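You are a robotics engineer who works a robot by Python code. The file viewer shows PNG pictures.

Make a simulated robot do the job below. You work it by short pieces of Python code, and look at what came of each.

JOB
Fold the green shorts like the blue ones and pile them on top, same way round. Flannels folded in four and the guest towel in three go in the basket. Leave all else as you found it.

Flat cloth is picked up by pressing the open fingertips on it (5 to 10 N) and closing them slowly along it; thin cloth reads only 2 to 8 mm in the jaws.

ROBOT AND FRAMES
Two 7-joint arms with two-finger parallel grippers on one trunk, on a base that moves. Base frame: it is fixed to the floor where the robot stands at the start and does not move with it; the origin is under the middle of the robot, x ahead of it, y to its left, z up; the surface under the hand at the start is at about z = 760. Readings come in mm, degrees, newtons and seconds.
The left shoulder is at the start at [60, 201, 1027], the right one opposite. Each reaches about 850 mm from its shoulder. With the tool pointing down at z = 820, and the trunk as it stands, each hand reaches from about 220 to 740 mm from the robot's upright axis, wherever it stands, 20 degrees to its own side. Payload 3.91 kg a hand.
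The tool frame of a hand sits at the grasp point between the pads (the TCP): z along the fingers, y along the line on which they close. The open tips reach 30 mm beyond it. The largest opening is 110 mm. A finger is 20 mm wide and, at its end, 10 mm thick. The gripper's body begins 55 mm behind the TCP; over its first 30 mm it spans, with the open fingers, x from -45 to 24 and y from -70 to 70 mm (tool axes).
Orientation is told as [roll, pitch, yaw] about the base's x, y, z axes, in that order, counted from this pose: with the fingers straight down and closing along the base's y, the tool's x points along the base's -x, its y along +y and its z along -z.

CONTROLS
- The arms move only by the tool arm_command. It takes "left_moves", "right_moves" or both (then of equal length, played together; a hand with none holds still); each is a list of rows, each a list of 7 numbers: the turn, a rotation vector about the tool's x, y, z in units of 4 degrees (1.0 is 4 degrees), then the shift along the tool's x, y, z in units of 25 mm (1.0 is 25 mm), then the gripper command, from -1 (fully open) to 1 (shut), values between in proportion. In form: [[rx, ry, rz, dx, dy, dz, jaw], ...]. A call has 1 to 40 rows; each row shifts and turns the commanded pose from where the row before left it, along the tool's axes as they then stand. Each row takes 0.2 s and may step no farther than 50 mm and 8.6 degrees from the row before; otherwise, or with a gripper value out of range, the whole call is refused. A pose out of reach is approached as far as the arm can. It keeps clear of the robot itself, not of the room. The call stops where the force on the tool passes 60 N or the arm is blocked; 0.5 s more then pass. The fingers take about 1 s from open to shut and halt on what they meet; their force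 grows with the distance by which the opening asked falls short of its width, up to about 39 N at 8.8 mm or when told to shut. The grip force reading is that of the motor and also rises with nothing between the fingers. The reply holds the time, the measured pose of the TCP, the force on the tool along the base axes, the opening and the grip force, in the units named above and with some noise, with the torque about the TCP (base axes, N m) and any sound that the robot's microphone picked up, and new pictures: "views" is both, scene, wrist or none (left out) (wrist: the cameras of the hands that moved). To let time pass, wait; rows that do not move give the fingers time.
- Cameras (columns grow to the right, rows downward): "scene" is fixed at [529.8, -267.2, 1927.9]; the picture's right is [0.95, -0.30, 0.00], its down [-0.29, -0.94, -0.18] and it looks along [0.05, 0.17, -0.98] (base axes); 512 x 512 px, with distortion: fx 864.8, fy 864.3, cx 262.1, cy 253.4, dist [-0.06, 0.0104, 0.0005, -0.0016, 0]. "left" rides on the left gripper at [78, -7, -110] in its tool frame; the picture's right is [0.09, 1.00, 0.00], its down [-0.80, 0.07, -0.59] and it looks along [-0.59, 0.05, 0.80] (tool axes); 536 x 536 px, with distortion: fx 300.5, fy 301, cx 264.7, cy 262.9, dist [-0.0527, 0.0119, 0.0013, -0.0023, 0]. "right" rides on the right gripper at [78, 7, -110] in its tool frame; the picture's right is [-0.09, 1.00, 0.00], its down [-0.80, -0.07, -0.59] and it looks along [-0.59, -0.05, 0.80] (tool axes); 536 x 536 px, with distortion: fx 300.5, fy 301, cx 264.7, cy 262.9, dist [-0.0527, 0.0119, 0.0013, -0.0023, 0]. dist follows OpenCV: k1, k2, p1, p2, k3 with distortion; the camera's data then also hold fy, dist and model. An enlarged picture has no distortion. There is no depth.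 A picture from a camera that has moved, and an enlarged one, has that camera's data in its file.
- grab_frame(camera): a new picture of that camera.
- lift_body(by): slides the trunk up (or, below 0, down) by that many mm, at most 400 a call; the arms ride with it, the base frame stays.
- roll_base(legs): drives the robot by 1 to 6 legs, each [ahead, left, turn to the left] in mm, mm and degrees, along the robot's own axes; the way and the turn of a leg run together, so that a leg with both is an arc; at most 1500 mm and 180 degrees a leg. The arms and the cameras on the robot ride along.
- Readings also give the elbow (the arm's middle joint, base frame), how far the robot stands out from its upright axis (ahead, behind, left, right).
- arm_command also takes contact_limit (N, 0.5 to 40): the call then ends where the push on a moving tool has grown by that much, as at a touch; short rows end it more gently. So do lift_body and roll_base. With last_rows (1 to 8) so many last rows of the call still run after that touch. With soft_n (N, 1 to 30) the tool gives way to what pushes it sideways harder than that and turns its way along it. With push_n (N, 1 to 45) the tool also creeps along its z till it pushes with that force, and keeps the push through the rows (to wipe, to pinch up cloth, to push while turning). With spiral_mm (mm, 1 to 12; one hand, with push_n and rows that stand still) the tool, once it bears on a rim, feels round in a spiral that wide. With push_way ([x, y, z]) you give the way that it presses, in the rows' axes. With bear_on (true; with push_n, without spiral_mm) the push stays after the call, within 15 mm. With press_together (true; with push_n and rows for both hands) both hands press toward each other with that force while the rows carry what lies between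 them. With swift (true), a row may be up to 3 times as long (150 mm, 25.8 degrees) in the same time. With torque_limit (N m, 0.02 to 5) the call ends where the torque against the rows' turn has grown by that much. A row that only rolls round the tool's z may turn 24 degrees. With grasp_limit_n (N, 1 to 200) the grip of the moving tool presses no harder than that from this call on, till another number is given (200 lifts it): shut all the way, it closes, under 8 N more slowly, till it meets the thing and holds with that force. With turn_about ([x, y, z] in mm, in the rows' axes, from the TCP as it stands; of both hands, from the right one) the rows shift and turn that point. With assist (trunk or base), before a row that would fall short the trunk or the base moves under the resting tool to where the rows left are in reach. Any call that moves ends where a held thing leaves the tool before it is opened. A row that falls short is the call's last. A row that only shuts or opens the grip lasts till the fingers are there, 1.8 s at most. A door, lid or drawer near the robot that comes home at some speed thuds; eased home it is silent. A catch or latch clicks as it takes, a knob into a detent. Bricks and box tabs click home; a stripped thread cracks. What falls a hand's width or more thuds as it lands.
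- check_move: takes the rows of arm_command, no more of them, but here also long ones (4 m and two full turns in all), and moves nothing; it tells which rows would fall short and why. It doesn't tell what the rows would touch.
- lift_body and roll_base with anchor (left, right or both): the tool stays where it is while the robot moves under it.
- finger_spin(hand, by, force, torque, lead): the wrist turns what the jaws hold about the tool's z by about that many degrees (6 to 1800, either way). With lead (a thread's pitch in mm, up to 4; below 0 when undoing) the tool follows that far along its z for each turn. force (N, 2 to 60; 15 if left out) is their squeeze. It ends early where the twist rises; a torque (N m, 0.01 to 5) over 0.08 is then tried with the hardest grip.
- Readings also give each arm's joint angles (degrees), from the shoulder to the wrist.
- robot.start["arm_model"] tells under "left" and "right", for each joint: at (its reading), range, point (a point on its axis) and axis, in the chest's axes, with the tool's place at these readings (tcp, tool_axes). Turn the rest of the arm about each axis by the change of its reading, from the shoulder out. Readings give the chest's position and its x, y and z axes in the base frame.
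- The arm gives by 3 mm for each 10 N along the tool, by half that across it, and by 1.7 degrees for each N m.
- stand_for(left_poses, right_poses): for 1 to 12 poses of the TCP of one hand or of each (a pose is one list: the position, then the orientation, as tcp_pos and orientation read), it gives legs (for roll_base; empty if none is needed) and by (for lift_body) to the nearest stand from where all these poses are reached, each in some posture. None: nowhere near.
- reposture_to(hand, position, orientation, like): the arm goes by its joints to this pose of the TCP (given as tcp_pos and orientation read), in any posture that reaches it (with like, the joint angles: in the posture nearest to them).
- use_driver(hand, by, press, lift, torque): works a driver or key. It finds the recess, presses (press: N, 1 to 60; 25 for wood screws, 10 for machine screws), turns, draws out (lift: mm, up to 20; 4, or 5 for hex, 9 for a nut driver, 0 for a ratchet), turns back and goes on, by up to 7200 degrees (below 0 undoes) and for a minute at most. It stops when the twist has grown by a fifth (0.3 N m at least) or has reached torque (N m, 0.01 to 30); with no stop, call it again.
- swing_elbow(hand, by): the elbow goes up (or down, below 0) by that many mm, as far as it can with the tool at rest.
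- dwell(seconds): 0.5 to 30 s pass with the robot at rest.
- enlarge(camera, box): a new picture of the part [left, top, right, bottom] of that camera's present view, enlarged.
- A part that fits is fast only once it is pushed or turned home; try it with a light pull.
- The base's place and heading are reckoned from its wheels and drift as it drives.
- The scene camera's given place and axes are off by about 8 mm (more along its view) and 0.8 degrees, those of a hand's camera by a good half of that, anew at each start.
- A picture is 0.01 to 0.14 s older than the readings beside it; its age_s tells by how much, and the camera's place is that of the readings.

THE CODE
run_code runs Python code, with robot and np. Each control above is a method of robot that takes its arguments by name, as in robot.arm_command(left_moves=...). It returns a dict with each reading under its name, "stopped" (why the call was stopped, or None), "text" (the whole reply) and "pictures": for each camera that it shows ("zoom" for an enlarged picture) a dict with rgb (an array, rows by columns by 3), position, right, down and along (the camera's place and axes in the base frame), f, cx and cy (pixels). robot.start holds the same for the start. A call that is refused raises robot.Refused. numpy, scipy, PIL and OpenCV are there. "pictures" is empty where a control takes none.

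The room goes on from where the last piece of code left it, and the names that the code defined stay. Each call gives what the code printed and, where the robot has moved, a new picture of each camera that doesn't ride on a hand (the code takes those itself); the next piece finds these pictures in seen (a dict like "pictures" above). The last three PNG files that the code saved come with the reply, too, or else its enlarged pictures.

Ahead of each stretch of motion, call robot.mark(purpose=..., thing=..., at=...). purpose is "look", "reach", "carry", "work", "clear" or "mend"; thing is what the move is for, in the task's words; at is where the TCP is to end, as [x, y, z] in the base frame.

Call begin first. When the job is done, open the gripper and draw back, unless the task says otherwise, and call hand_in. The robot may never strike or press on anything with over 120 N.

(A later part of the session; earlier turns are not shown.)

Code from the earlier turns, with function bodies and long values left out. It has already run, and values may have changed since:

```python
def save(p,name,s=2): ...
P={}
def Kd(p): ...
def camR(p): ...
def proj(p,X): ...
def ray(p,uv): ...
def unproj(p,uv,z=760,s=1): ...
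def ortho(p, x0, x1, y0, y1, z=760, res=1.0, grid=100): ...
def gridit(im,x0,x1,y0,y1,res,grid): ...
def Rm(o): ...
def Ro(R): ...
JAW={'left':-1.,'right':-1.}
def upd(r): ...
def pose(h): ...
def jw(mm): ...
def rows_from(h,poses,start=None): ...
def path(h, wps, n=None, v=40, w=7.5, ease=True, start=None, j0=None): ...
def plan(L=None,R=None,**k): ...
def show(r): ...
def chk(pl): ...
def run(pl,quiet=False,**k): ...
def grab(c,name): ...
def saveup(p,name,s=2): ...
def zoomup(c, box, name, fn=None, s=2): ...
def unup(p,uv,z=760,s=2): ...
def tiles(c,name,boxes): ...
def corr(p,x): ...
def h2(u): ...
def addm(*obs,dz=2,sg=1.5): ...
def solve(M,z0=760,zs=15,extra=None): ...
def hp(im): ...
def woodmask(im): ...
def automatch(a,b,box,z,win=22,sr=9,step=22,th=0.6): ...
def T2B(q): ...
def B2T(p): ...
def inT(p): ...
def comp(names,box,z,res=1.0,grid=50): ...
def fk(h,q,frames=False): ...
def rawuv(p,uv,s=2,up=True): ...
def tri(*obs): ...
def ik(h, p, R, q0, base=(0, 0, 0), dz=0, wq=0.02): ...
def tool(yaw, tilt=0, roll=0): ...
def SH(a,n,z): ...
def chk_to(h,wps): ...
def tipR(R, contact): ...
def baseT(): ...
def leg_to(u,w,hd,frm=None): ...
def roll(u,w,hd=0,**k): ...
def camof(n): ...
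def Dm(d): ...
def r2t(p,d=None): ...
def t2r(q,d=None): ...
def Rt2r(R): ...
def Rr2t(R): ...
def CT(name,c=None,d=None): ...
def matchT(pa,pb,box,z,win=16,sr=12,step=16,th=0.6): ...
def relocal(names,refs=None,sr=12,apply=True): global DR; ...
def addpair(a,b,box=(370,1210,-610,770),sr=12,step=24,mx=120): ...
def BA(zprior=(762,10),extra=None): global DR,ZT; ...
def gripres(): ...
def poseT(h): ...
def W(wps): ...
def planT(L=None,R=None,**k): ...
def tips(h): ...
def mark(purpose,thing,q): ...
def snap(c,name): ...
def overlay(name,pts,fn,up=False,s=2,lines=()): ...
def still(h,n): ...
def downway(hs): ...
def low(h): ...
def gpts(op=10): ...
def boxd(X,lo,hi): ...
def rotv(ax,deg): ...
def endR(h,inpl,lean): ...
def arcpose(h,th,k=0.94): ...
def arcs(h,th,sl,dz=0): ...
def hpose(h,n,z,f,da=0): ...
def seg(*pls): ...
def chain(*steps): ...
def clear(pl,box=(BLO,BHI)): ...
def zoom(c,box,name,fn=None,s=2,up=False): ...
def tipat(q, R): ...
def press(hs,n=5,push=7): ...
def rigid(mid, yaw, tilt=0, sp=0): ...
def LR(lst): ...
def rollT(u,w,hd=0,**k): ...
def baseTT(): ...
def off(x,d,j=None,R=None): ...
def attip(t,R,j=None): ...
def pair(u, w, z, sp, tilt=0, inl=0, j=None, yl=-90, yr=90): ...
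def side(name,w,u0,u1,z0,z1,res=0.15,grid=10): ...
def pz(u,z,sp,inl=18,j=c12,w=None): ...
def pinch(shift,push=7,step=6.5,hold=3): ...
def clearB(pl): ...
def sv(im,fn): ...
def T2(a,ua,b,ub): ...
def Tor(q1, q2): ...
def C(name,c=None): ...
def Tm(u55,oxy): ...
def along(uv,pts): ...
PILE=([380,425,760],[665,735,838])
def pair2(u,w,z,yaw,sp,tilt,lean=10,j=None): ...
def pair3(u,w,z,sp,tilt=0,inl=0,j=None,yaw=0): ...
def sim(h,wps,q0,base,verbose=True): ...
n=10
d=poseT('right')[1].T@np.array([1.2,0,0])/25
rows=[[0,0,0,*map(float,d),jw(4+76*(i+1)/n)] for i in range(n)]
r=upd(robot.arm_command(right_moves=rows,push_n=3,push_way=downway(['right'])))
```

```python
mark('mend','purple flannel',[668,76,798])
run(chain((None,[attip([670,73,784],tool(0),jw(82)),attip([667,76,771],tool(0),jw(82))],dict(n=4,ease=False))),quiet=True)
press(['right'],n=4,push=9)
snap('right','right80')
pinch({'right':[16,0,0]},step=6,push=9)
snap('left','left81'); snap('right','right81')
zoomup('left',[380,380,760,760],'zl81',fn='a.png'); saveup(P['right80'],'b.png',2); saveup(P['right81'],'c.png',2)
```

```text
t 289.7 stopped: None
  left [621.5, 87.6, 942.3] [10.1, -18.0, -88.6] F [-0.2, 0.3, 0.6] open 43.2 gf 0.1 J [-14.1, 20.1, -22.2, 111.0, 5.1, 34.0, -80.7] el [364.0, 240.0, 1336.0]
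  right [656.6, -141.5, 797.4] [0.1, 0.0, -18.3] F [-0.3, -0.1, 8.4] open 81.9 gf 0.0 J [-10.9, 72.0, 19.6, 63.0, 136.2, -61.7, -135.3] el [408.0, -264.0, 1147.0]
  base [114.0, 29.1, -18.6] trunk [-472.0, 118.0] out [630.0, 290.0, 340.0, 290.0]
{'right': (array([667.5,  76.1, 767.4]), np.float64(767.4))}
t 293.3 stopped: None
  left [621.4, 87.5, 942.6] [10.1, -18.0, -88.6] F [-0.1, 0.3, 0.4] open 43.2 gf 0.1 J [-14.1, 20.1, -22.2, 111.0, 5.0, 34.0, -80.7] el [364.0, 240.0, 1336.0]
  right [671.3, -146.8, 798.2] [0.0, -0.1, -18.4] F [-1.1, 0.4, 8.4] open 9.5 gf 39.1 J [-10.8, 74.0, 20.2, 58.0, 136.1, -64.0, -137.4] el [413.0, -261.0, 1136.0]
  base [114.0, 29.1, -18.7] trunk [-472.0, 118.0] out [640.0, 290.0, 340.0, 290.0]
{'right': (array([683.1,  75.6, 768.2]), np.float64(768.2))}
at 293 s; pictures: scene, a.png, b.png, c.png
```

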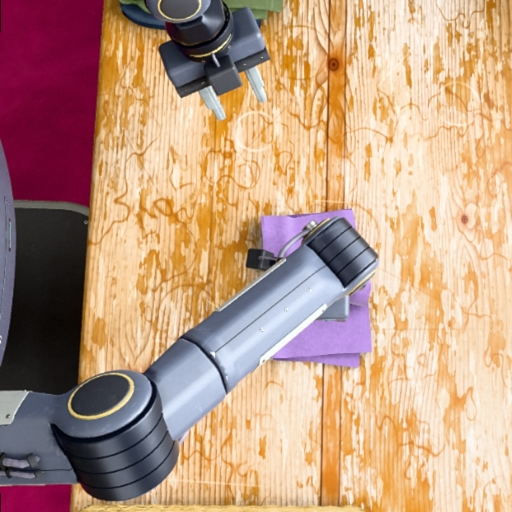

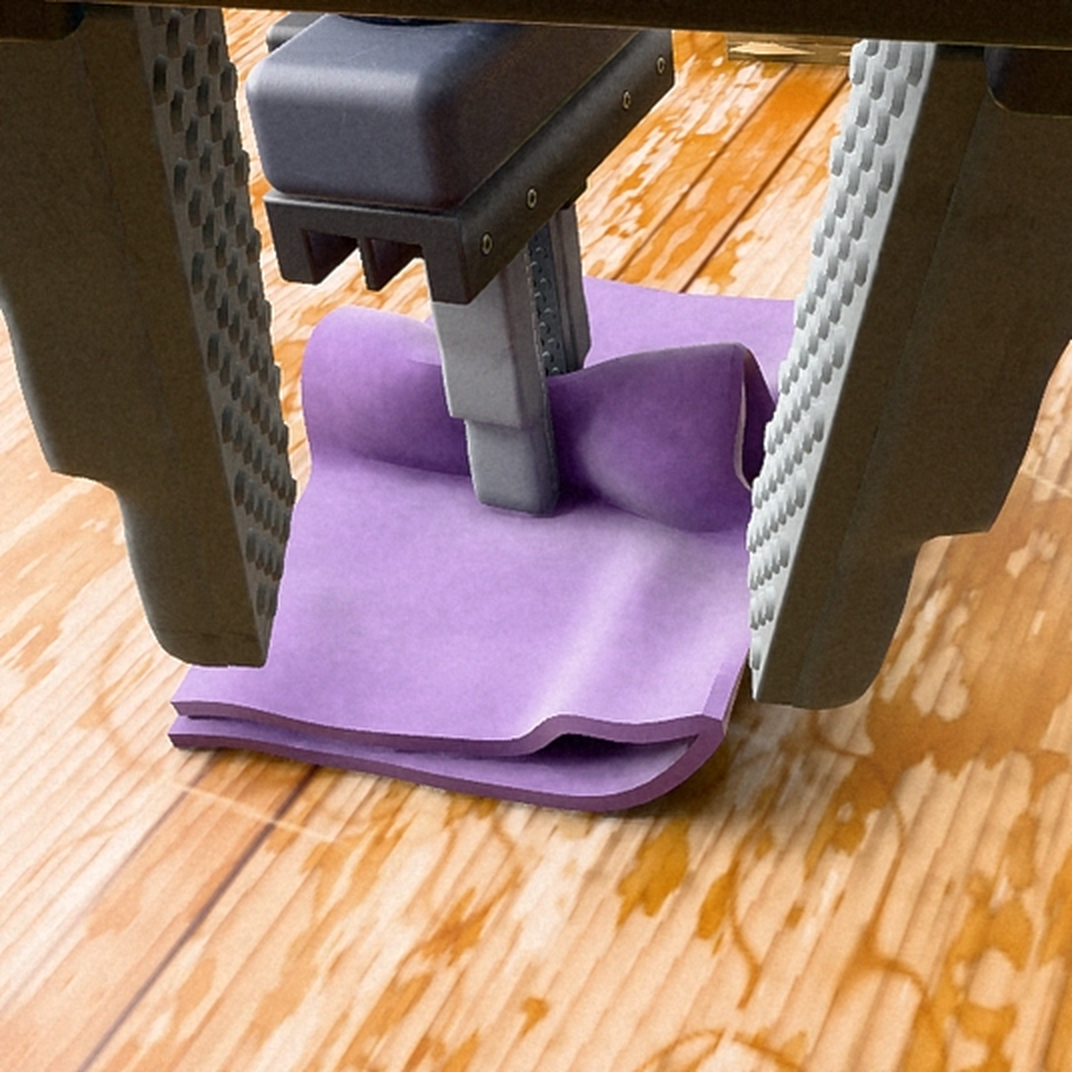

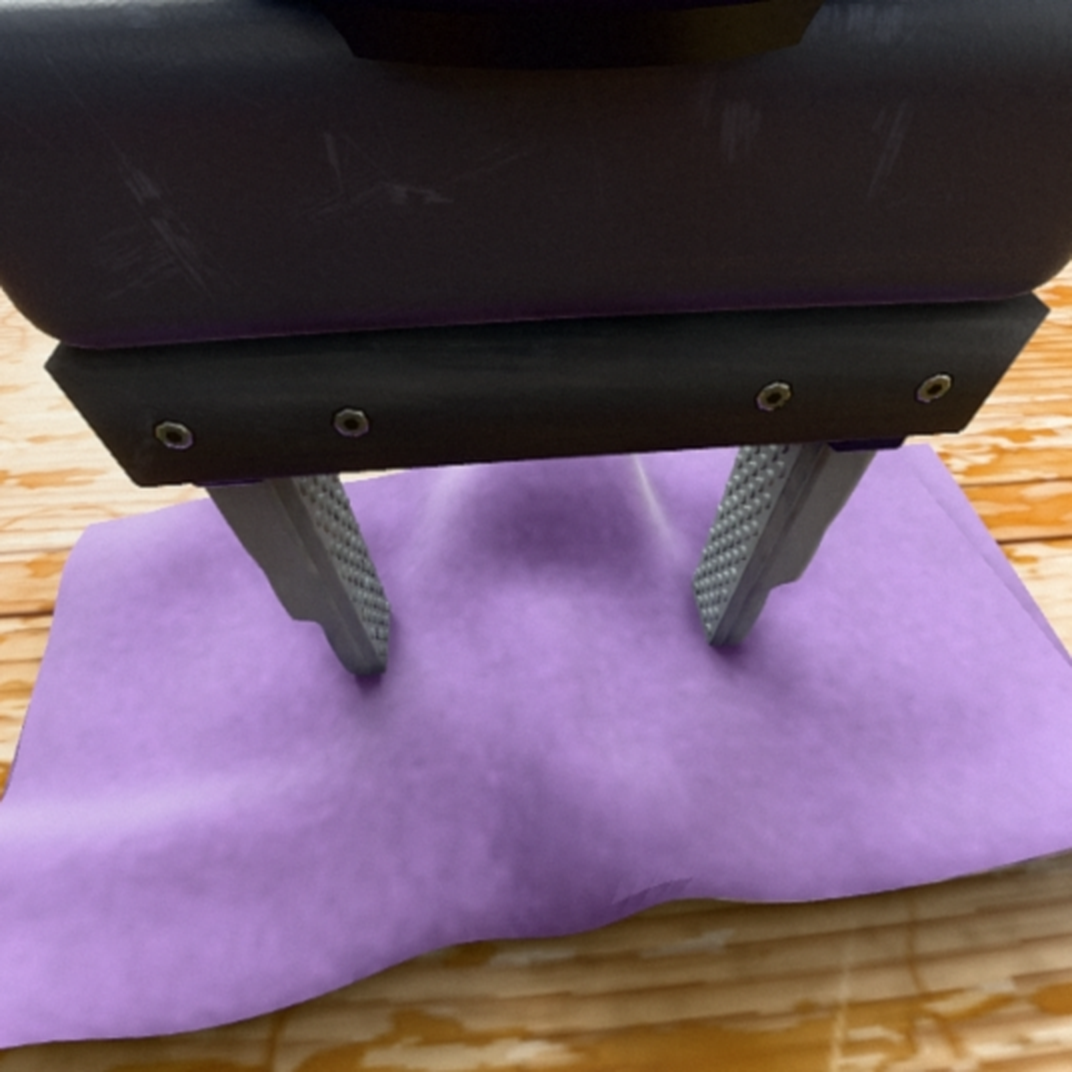

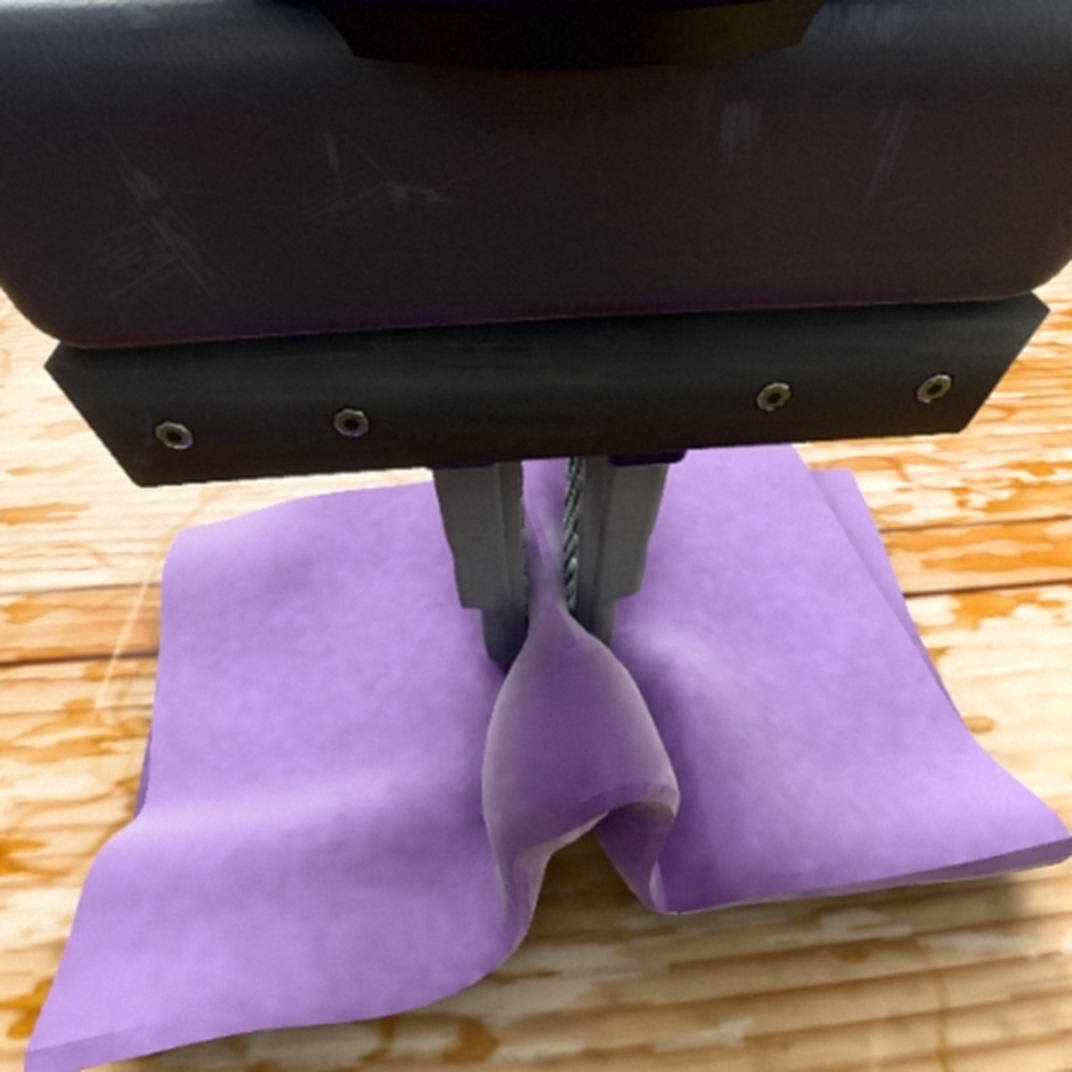

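```python
mark('carry','purple flannel',[665,80,920])
run(planT(R=[attip([680,76,835],tool(0)),attip([668,80,892],tool(0))],v=22))
snap('left','left82'); snap('right','right82')
zoomup('left',[400,340,760,640],'zl82',fn='a.png'); saveup(P['right82'],'b.png',2); zoom('scene',[230,200,400,370],'sczs82',fn='c.png')
```

```text
t 294.9 stopped: None
  left [621.6, 87.5, 942.5] [10.1, -18.0, -88.6] F [-0.4, 0.3, 0.2] open 43.2 gf 0.0 J [-14.2, 20.0, -22.2, 111.0, 5.0, 34.0, -80.7] el [364.0, 240.0, 1336.0]
  right [657.5, -138.1, 917.9] [0.0, -0.2, -18.2] F [0.4, -0.1, -0.6] open 9.0 gf 38.4 J [-13.9, 61.9, 23.6, 60.5, 139.7, -74.7, -137.0] el [381.0, -264.0, 1202.0]
  base [114.0, 29.1, -18.6] trunk [-472.0, 118.0] out [620.0, 290.0, 340.0, 290.0]
at 297 s; pictures: scene, a.png, b.png, c.png
```

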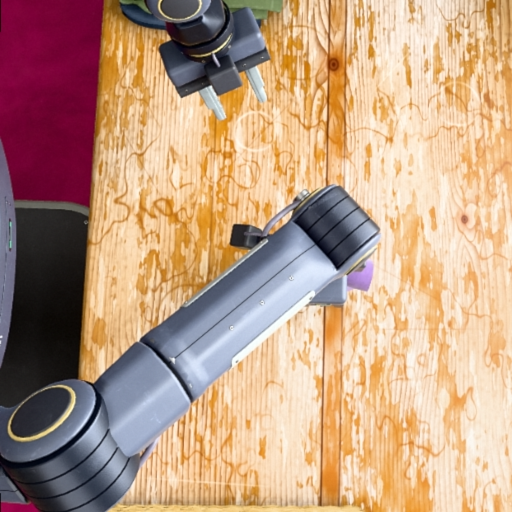

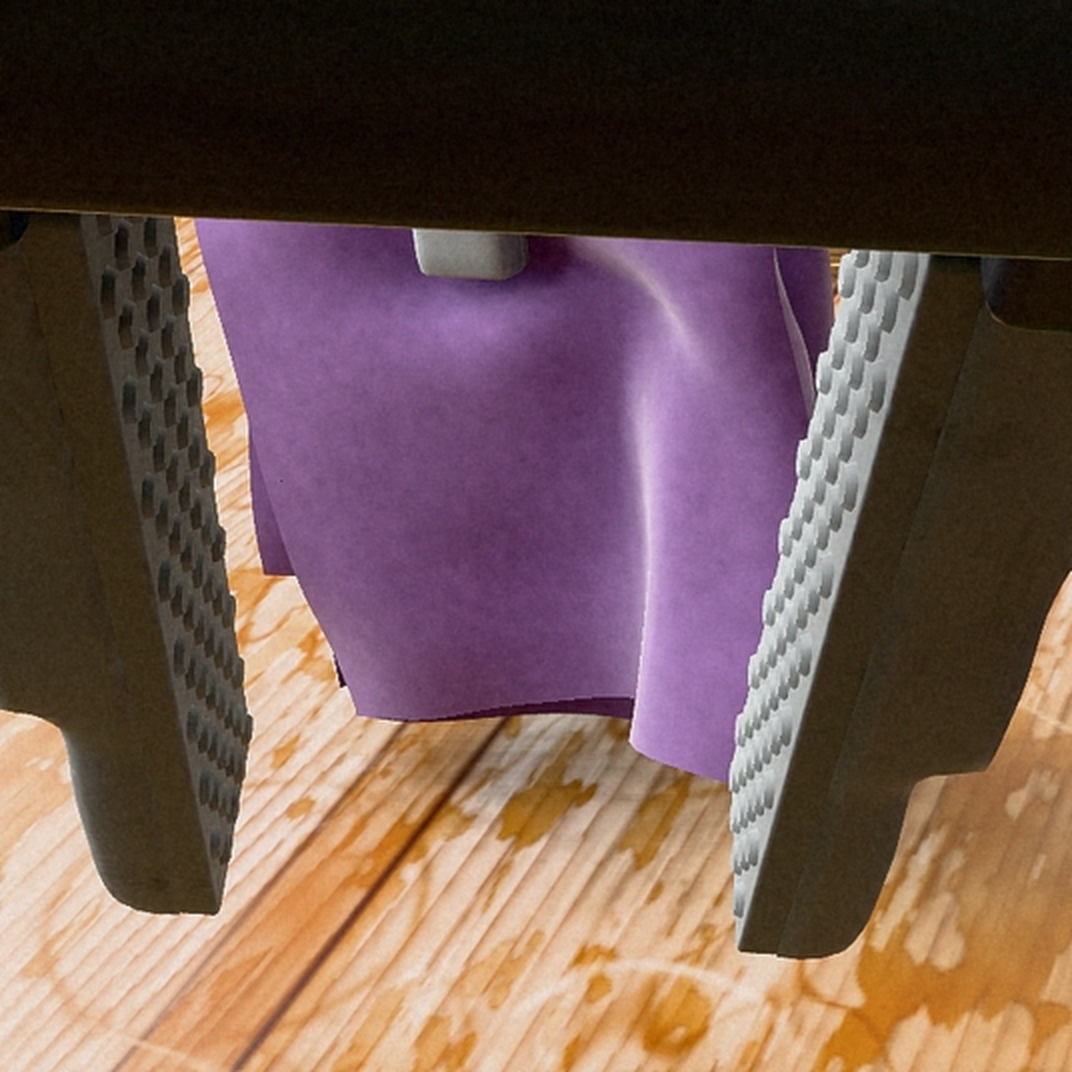

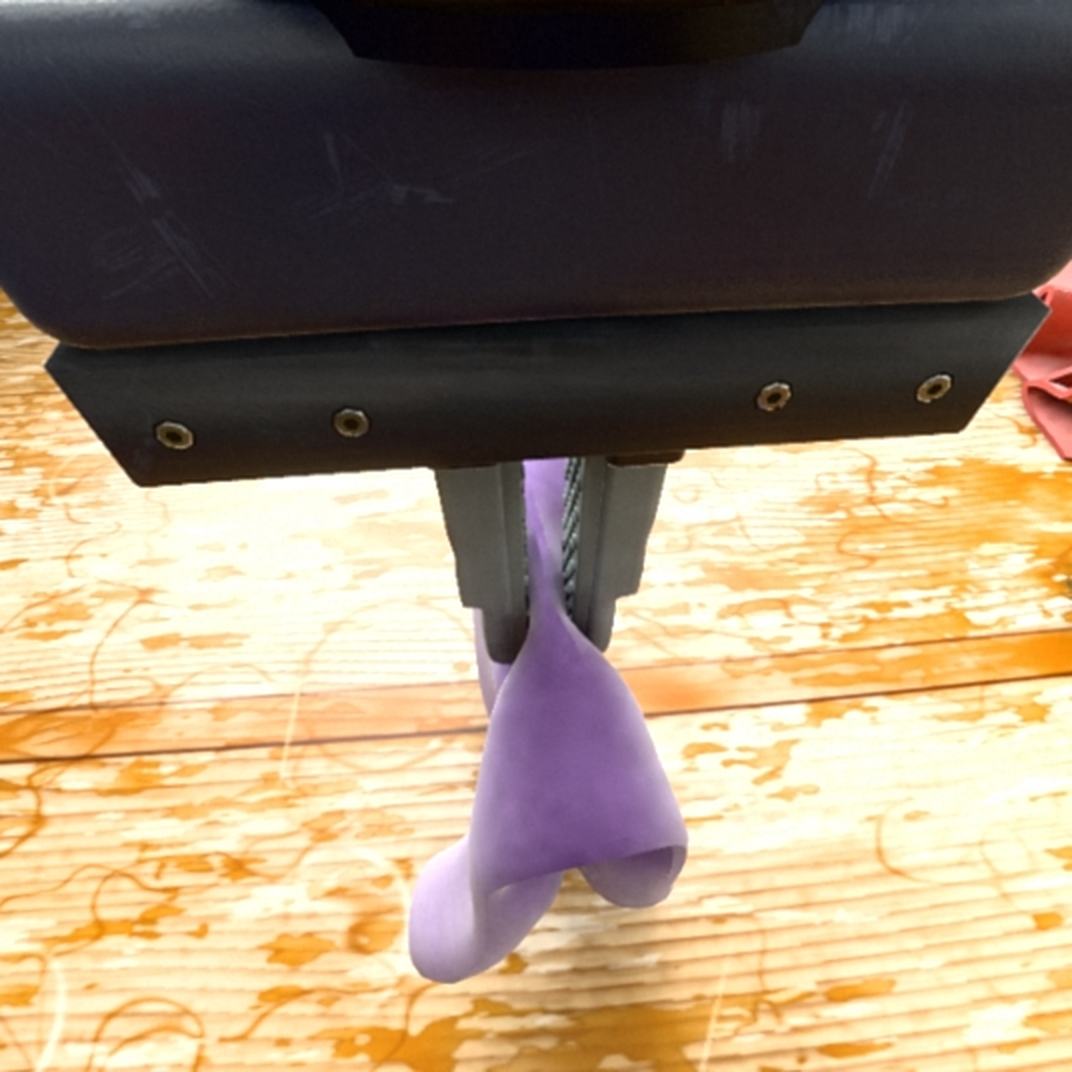

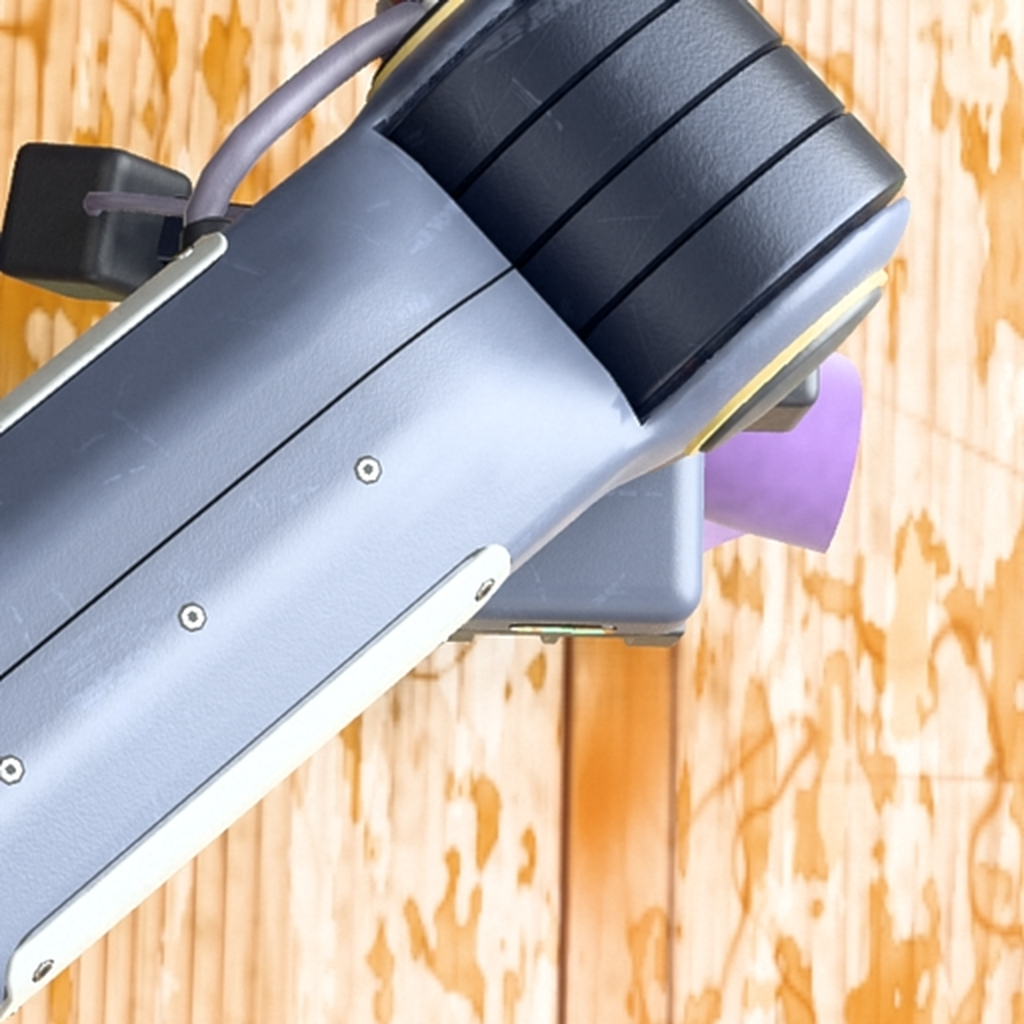

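```python
L=[attip([645,352,965],tool(0,5),jw(56))]
R=[attip([620,100,960],tool(0)),attip([545,135,1002],tool(0,0,4))]
pl=planT(L=L,R=R,v=34); clear(pl,box=PILE); t=chk(pl)['text']; print(t[:400])
if 'every row' in t:
    mark('carry','purple flannel',[574,-332,1032])
    run(pl,quiet=True)
    rollT(126,-400,0)
    snap('left','left83'); snap('right','right83'); snap('scene','sc83')
    relocal(['left83','right83'],refs=['sc18','left2','right2','right1','right18'],sr=18)
    print(baseTT(),tips('left'),tips('right'))
    saveup(P['left83'],'a.png',2); saveup(P['right83'],'b.png',2)
```

```text
left 10 rows; basket 126 min z 910.5
right 10 rows; basket 322 min z 898.1
hands apart 96
every row is in reach
every row is in reach
leg [  28.9 -467.5    0.4]
t 302.5 stopped: None
  left [596.3, -321.1, 994.1] [-0.2, -4.9, -17.9] F [-0.2, 0.6, 0.4] open 56.3 gf 0.1 J [-24.4, 36.8, -44.9, 78.8, 7.6, 63.7, -15.3] el [287.0, -299.0, 1310.0]
  right [436.1, -499.6, 1032.4] [4.1, 0.1, -18.2] F [0.4, 0.1, -0.4] open 9.0 gf 38.1 J [-20.8, 44.7, 30.7, 77.0, 147.1, -77.7, -122.9] el [190.0, -709.0, 1282.0]
  base [-11.4, -427.3, -18.4] trunk [-472.0, 118.0] out [580.0, 290.0, 350.0, 290.0]
baseT [ 128.3 -407.7    0.6]
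left83 sc18 297 [1.4 1. ] [0.8 1.1]
left83 left2 135 [2.6 3.7] [1.5 2. ]
left83 right2 136 [0.4 0.1] [4.8 3.5]
left83 right1 144 [1.  0.1] [3.7 3. ]
left83 right18 30 [7.4 5.4] [0.6 0.6]
right83 sc18 319 [3.4 1.5] [0.7 1.3]
right83 left2 3 [6.6 5.3] [1.1 0.7]
right83 right2 95 [ 0.9 -1.4] [7.3 1.9]
right83 right1 99 [ 2.  -0.7] [4.8 2.4]
shift at [791.7 -70.8] [2.09, 1.02, -0.07] med res 1.0198808665402481 DR [1.84, 6.27, -0.77]
[ 124.7 -403.2   -0.2] [ 671.2 -112.3  964.2] [ 572.3 -329.7 1002.5]
at 304 s; pictures: scene, a.png, b.png
```

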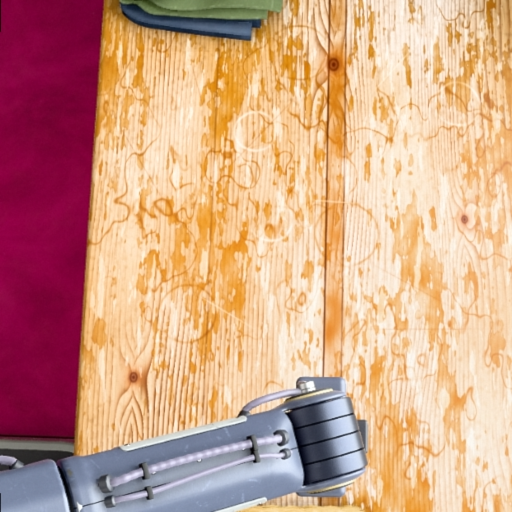

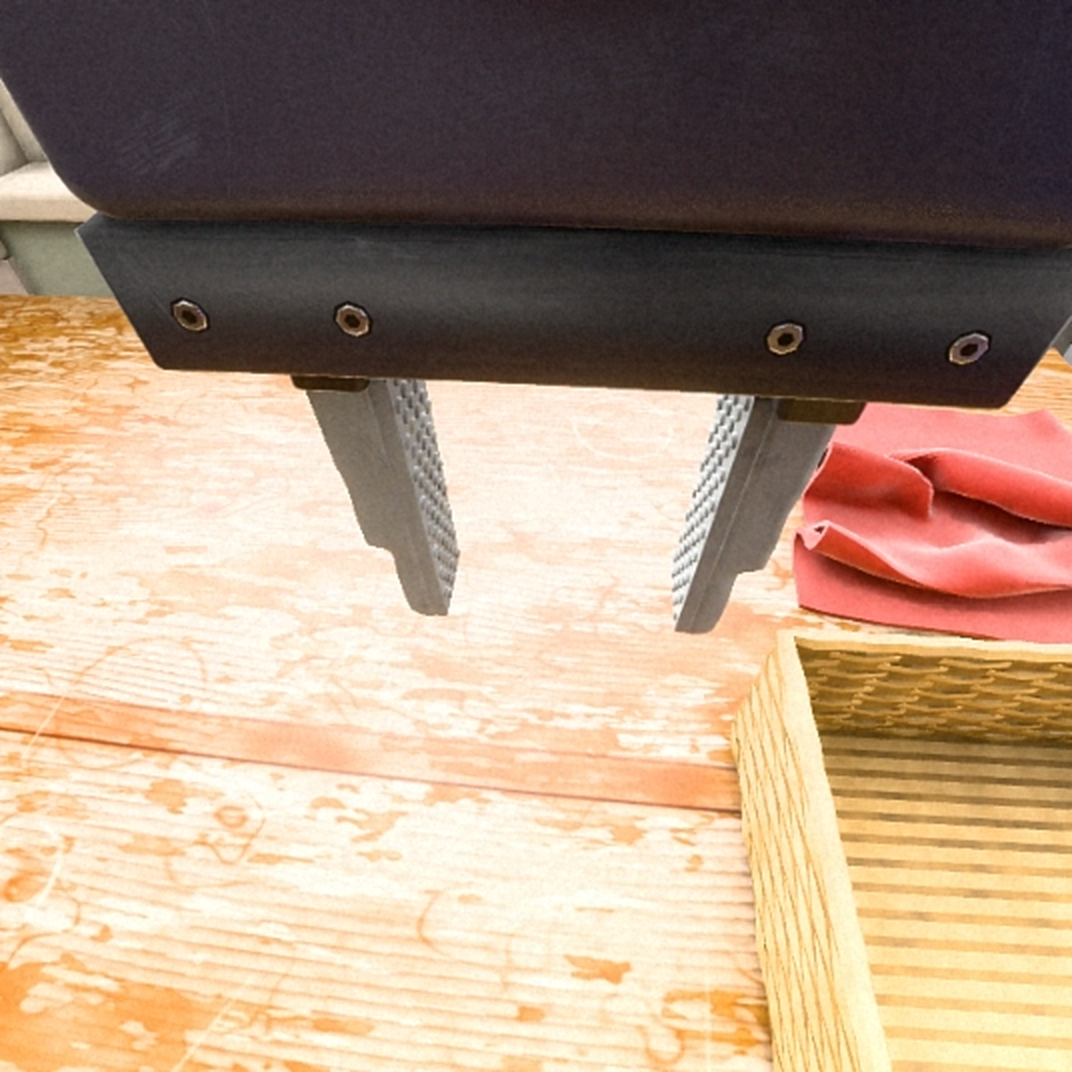

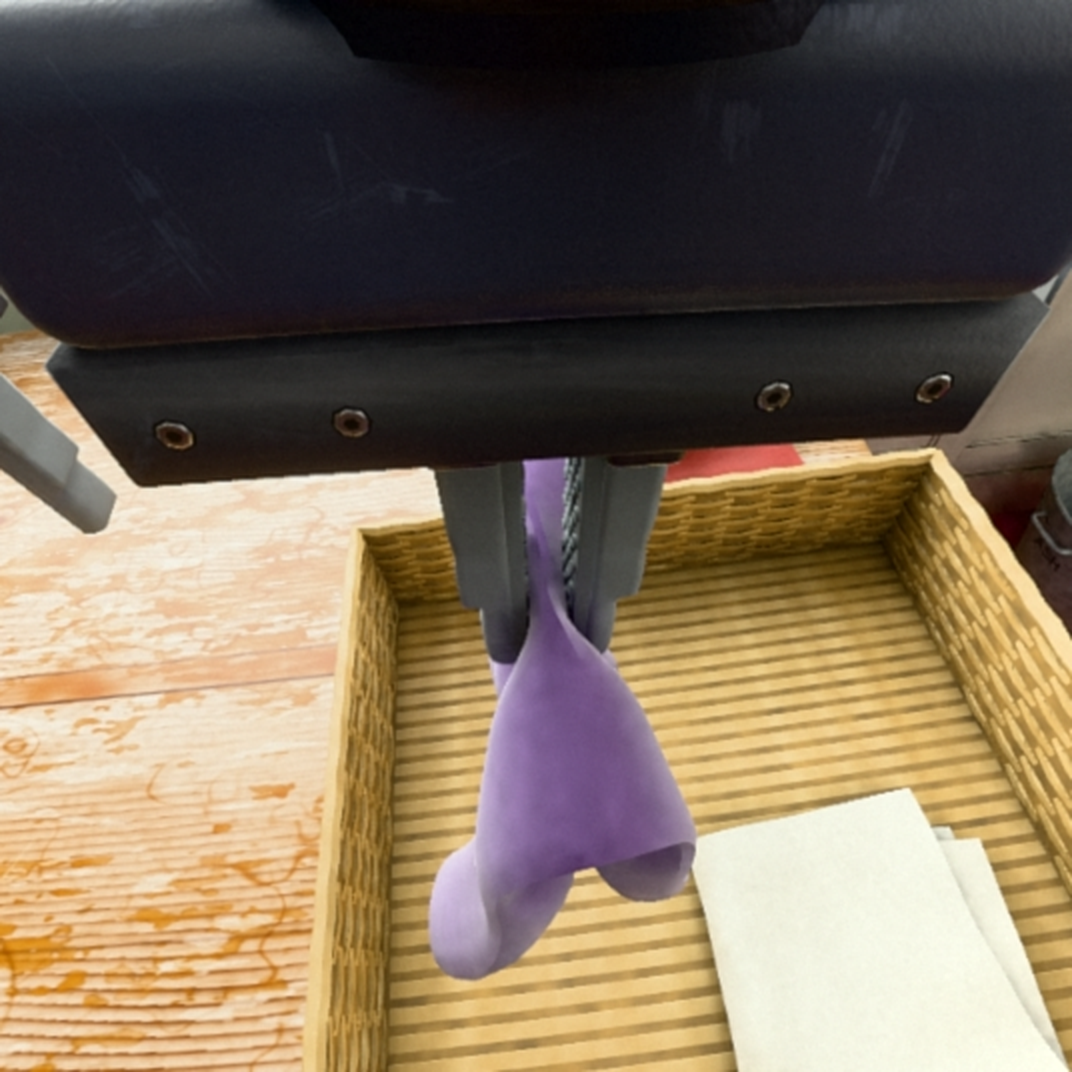

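```python
c_=CT('right83'); l_=CT('left83')
print('rim far-left outer',T2(c_,(355,529),l_,(779,630)))
print('rim',unup(c_,[(355,529),(937,450),(303,1060),(328,1060)],855))
print('floor',unup(c_,[(399,602),(884,538),(388,1060)],766))
print('cream',unup(c_,[(697,838),(908,788),(736,1060),(980,840)],783))
UF=484
lay=[attip([520,-305,975],tool(0,0,12)),attip([UF+3,-268,925],tool(0,0,21)),attip([UF,-256,888],tool(0,0,27)),attip([UF,-277,858],tool(0,0,32)),attip([UF,-312,824],tool(0,0,37)),attip([UF,-342,802],tool(0,0,40)),attip([UF,-358,794],tool(0,0,40))]
pl=planT(R=lay,v=22); clearB(pl); t=chk(pl)['text']; print(t[:500])
```

```text
rim far-left outer (array([ 740.8, -214.3,  851.4]), [1.8, 1.8])
rim [[ 735.5 -216.   855. ]
 [ 744.7 -589.4  855. ]
 [ 475.9 -217.3  855. ]
 [ 475.3 -227.2  855. ]]
floor [[ 734.7 -220.3  766. ]
 [ 740.9 -587.7  766. ]
 [ 467.  -225.3  766. ]]
cream [[ 550.8 -396.7  783. ]
 [ 562.3 -518.9  783. ]
 [ 455.1 -392.4  783. ]
 [ 531.7 -545.   783. ]]
right 15 rows {'near': 16, 'far': 197, 'left': 35, 'right': 85} min z 789.1
every row is in reach
every row is in reach
at 304 s; pictures: scene
```

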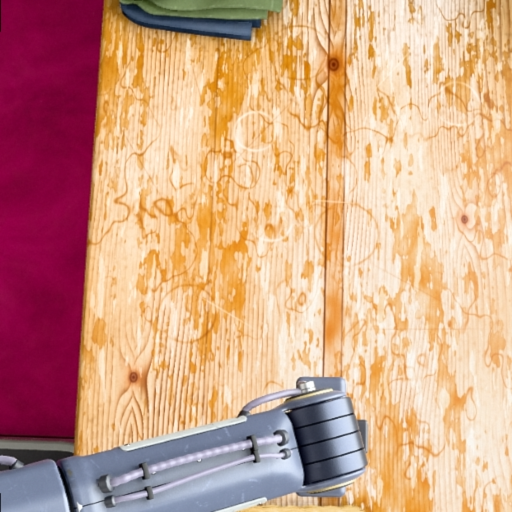

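```python
lay=[attip([520,-305,975],tool(0,0,12)),attip([UF+3,-266,925],tool(0,0,22)),attip([UF,-247,884],tool(0,0,29)),attip([UF,-270,855],tool(0,0,34)),attip([UF,-306,822],tool(0,-1,39)),attip([UF,-338,801],tool(0,-2,42)),attip([UF,-354,793],tool(0,-3,43))]
pl=planT(R=lay,v=20); clearB(pl); t=chk(pl)['text']; print(t[:500])
if 'every row' in t:
    mark('carry','purple flannel',[UF,-374,815])
    run(pl)
    snap('right','right84'); saveup(P['right84'],'a.png',2)
```

```text
right 17 rows {'near': 14, 'far': 193, 'left': 27, 'right': 74} min z 787.1
every row is in reach
every row is in reach
t 308.0 stopped: None
  left [595.9, -321.9, 994.4] [-0.2, -4.9, -17.9] F [0.0, 0.3, 0.5] open 56.3 gf 0.1 J [-24.4, 36.8, -44.9, 78.7, 7.6, 63.8, -15.3] el [287.0, -298.0, 1310.0]
  right [339.3, -513.2, 815.3] [43.0, 2.8, -18.0] F [1.0, 0.1, -0.2] open 8.8 gf 37.0 J [21.6, 60.4, 39.2, 119.6, 129.8, -13.5, -128.2] el [189.0, -873.0, 1147.0]
  base [-11.4, -427.2, -18.4] trunk [-472.0, 118.0] out [580.0, 290.0, 350.0, 440.0]
at 308 s; pictures: scene, a.png
```

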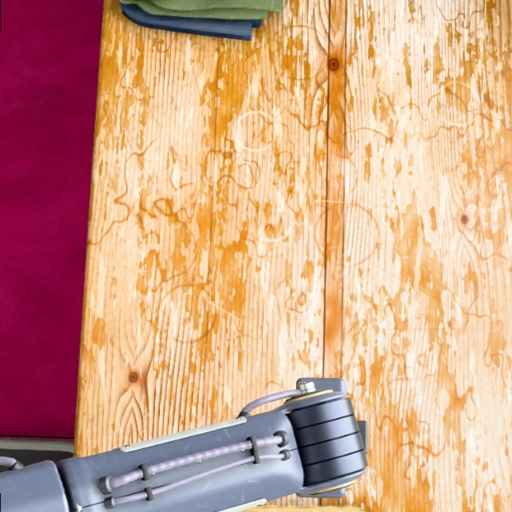

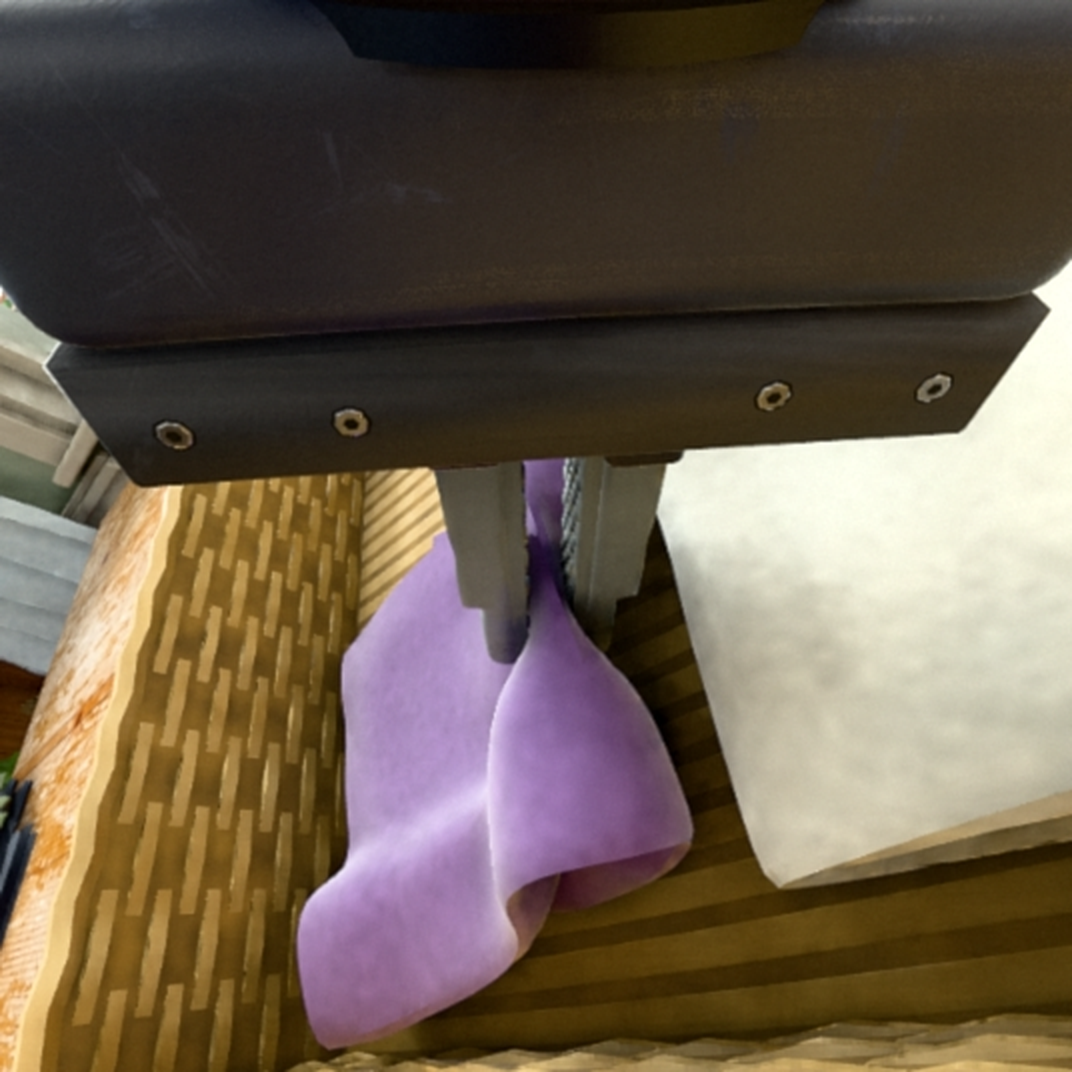

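```python
a=[attip([UF,-357,794],tool(0,-3,43),jw(26))]
b=[attip([UF,-385,815],tool(0,-3,42),jw(30)),attip([UF+4,-385,865],tool(0,0,22),jw(42)),attip([UF+16,-335,910],tool(0,0,4),jw(70))]
pl=chain((None,a,dict(n=3)),(None,b,dict(v=24))); clearB(pl); t=chk(pl)['text']; print(t[:200])
if 'every row' in t:
    mark('clear','purple flannel',[UF+16,-337,940])
    run(pl)
    snap('right','right85')
    zoomup('right',[280,580,780,1070],'zr85',fn='a.png')
    sv(ortho(CT('right85'),380,640,-460,-200,z=783,res=0.3,grid=50),'b.png')
```

```text
right 11 rows {'near': 14, 'far': 193, 'left': 84, 'right': 65} min z 779.3
every row is in reach
every row is in reach
t 310.6 stopped: None
  left [596.2, -321.6, 994.1] [-0.2, -4.9, -17.9] F [0.0, 0.3, 0.7] open 56.3 gf 0.0 J [-24.3, 36.9, -44.9, 78.8, 7.6, 63.6, -15.3] el [287.0, -299.0, 1311.0]
  right [366.6, -481.3, 939.7] [4.0, 0.2, -18.2] F [0.6, 0.0, -0.1] open 69.9 gf 0.0 J [-15.1, 46.6, 37.1, 99.4, 137.0, -62.1, -106.9] el [199.0, -730.0, 1268.0]
  base [-11.4, -427.2, -18.4] trunk [-472.0, 118.0] out [580.0, 290.0, 350.0, 290.0]
at 311 s; pictures: scene, a.png, b.png
```

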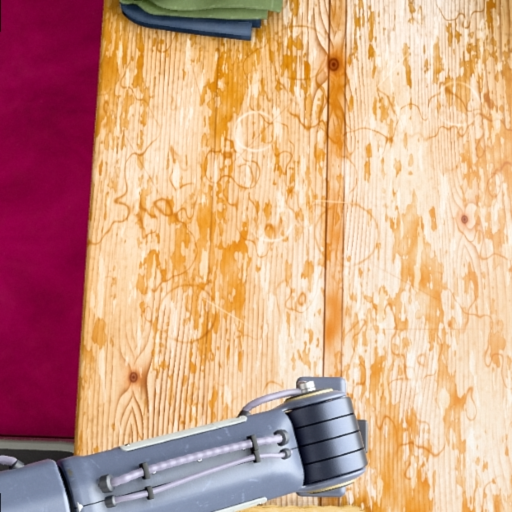

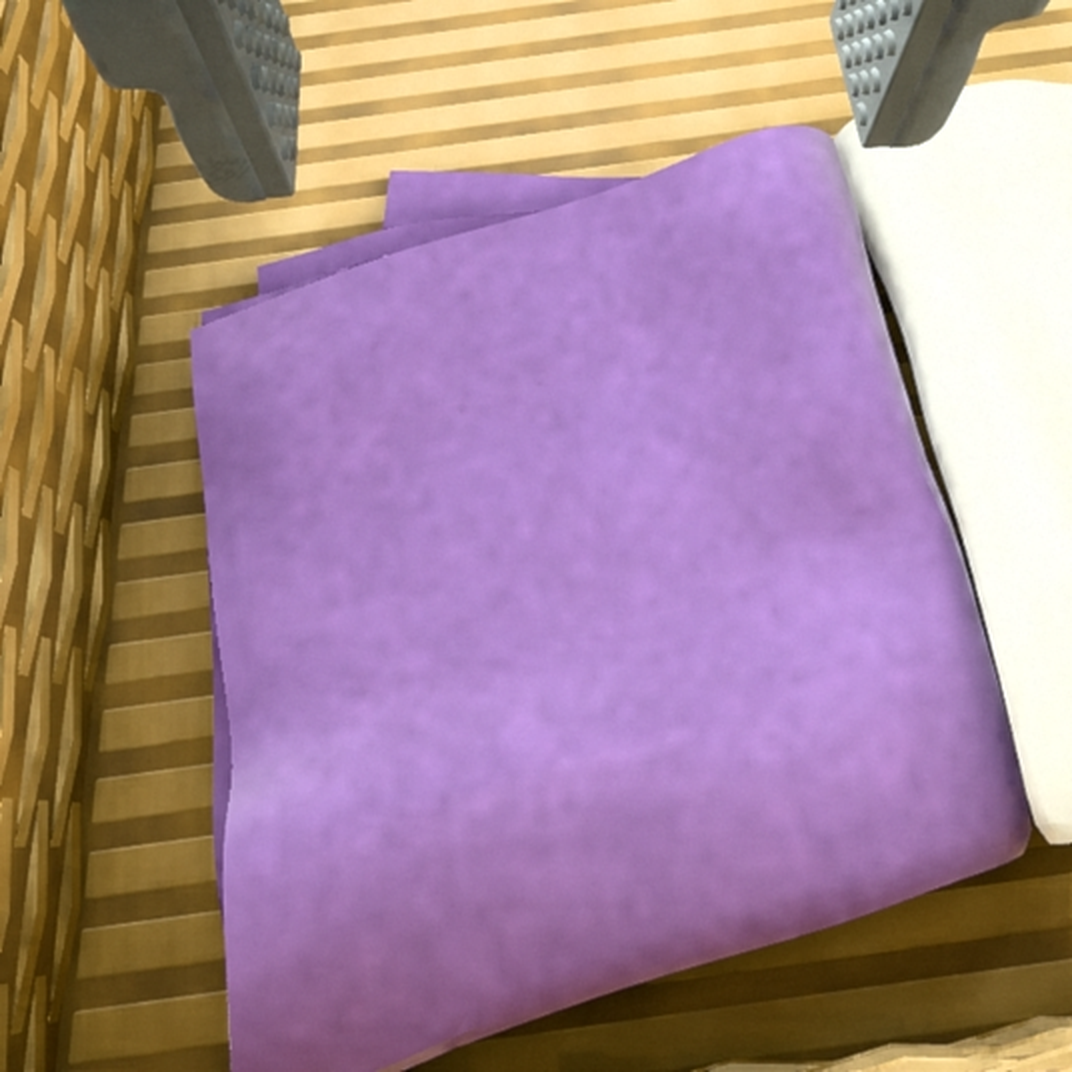

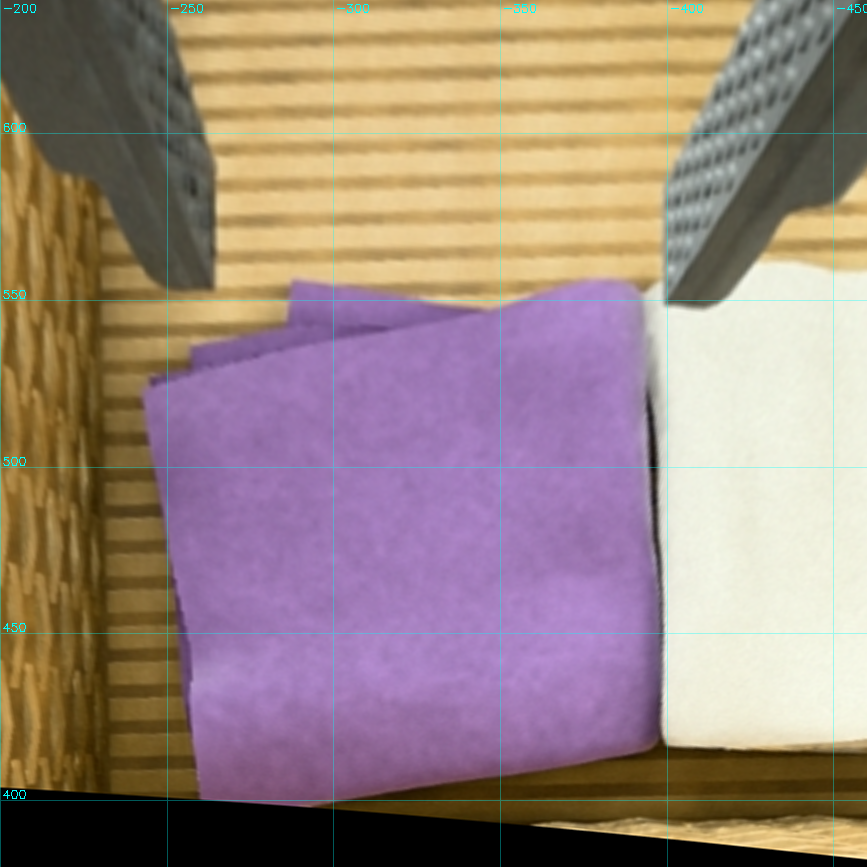

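```python
zoomup('left',[760,380,1071,680],'zl85',fn='a.png')
sv(ortho(CT('r1_1') if False else CT('right1'),760,1140,-640,-180,z=765,res=0.5,grid=50),'b.png')
print(unup(CT('left83'),[(800,605),(1040,640)],764))
for n in['r1_0','r1_1','r1_2']: print(n,np.round(CT(n)['position']),np.round(CT(n)['along'],2))
sv(ortho(CT('r1_0'),760,1140,-640,-180,z=765,res=0.5,grid=50),'c.png')
```

```text
[[ 825.4 -268.7  764. ]
 [ 810.8 -422.9  764. ]]
r1_0 [ 436. -220. 1287.] [ 0.8 -0.1 -0.6]
r1_1 [ 436. -220. 1287.] [ 0.8 -0.1 -0.6]
r1_2 [ 436. -220. 1287.] [ 0.8 -0.1 -0.6]
at 311 s; pictures: a.png, b.png, c.png
```

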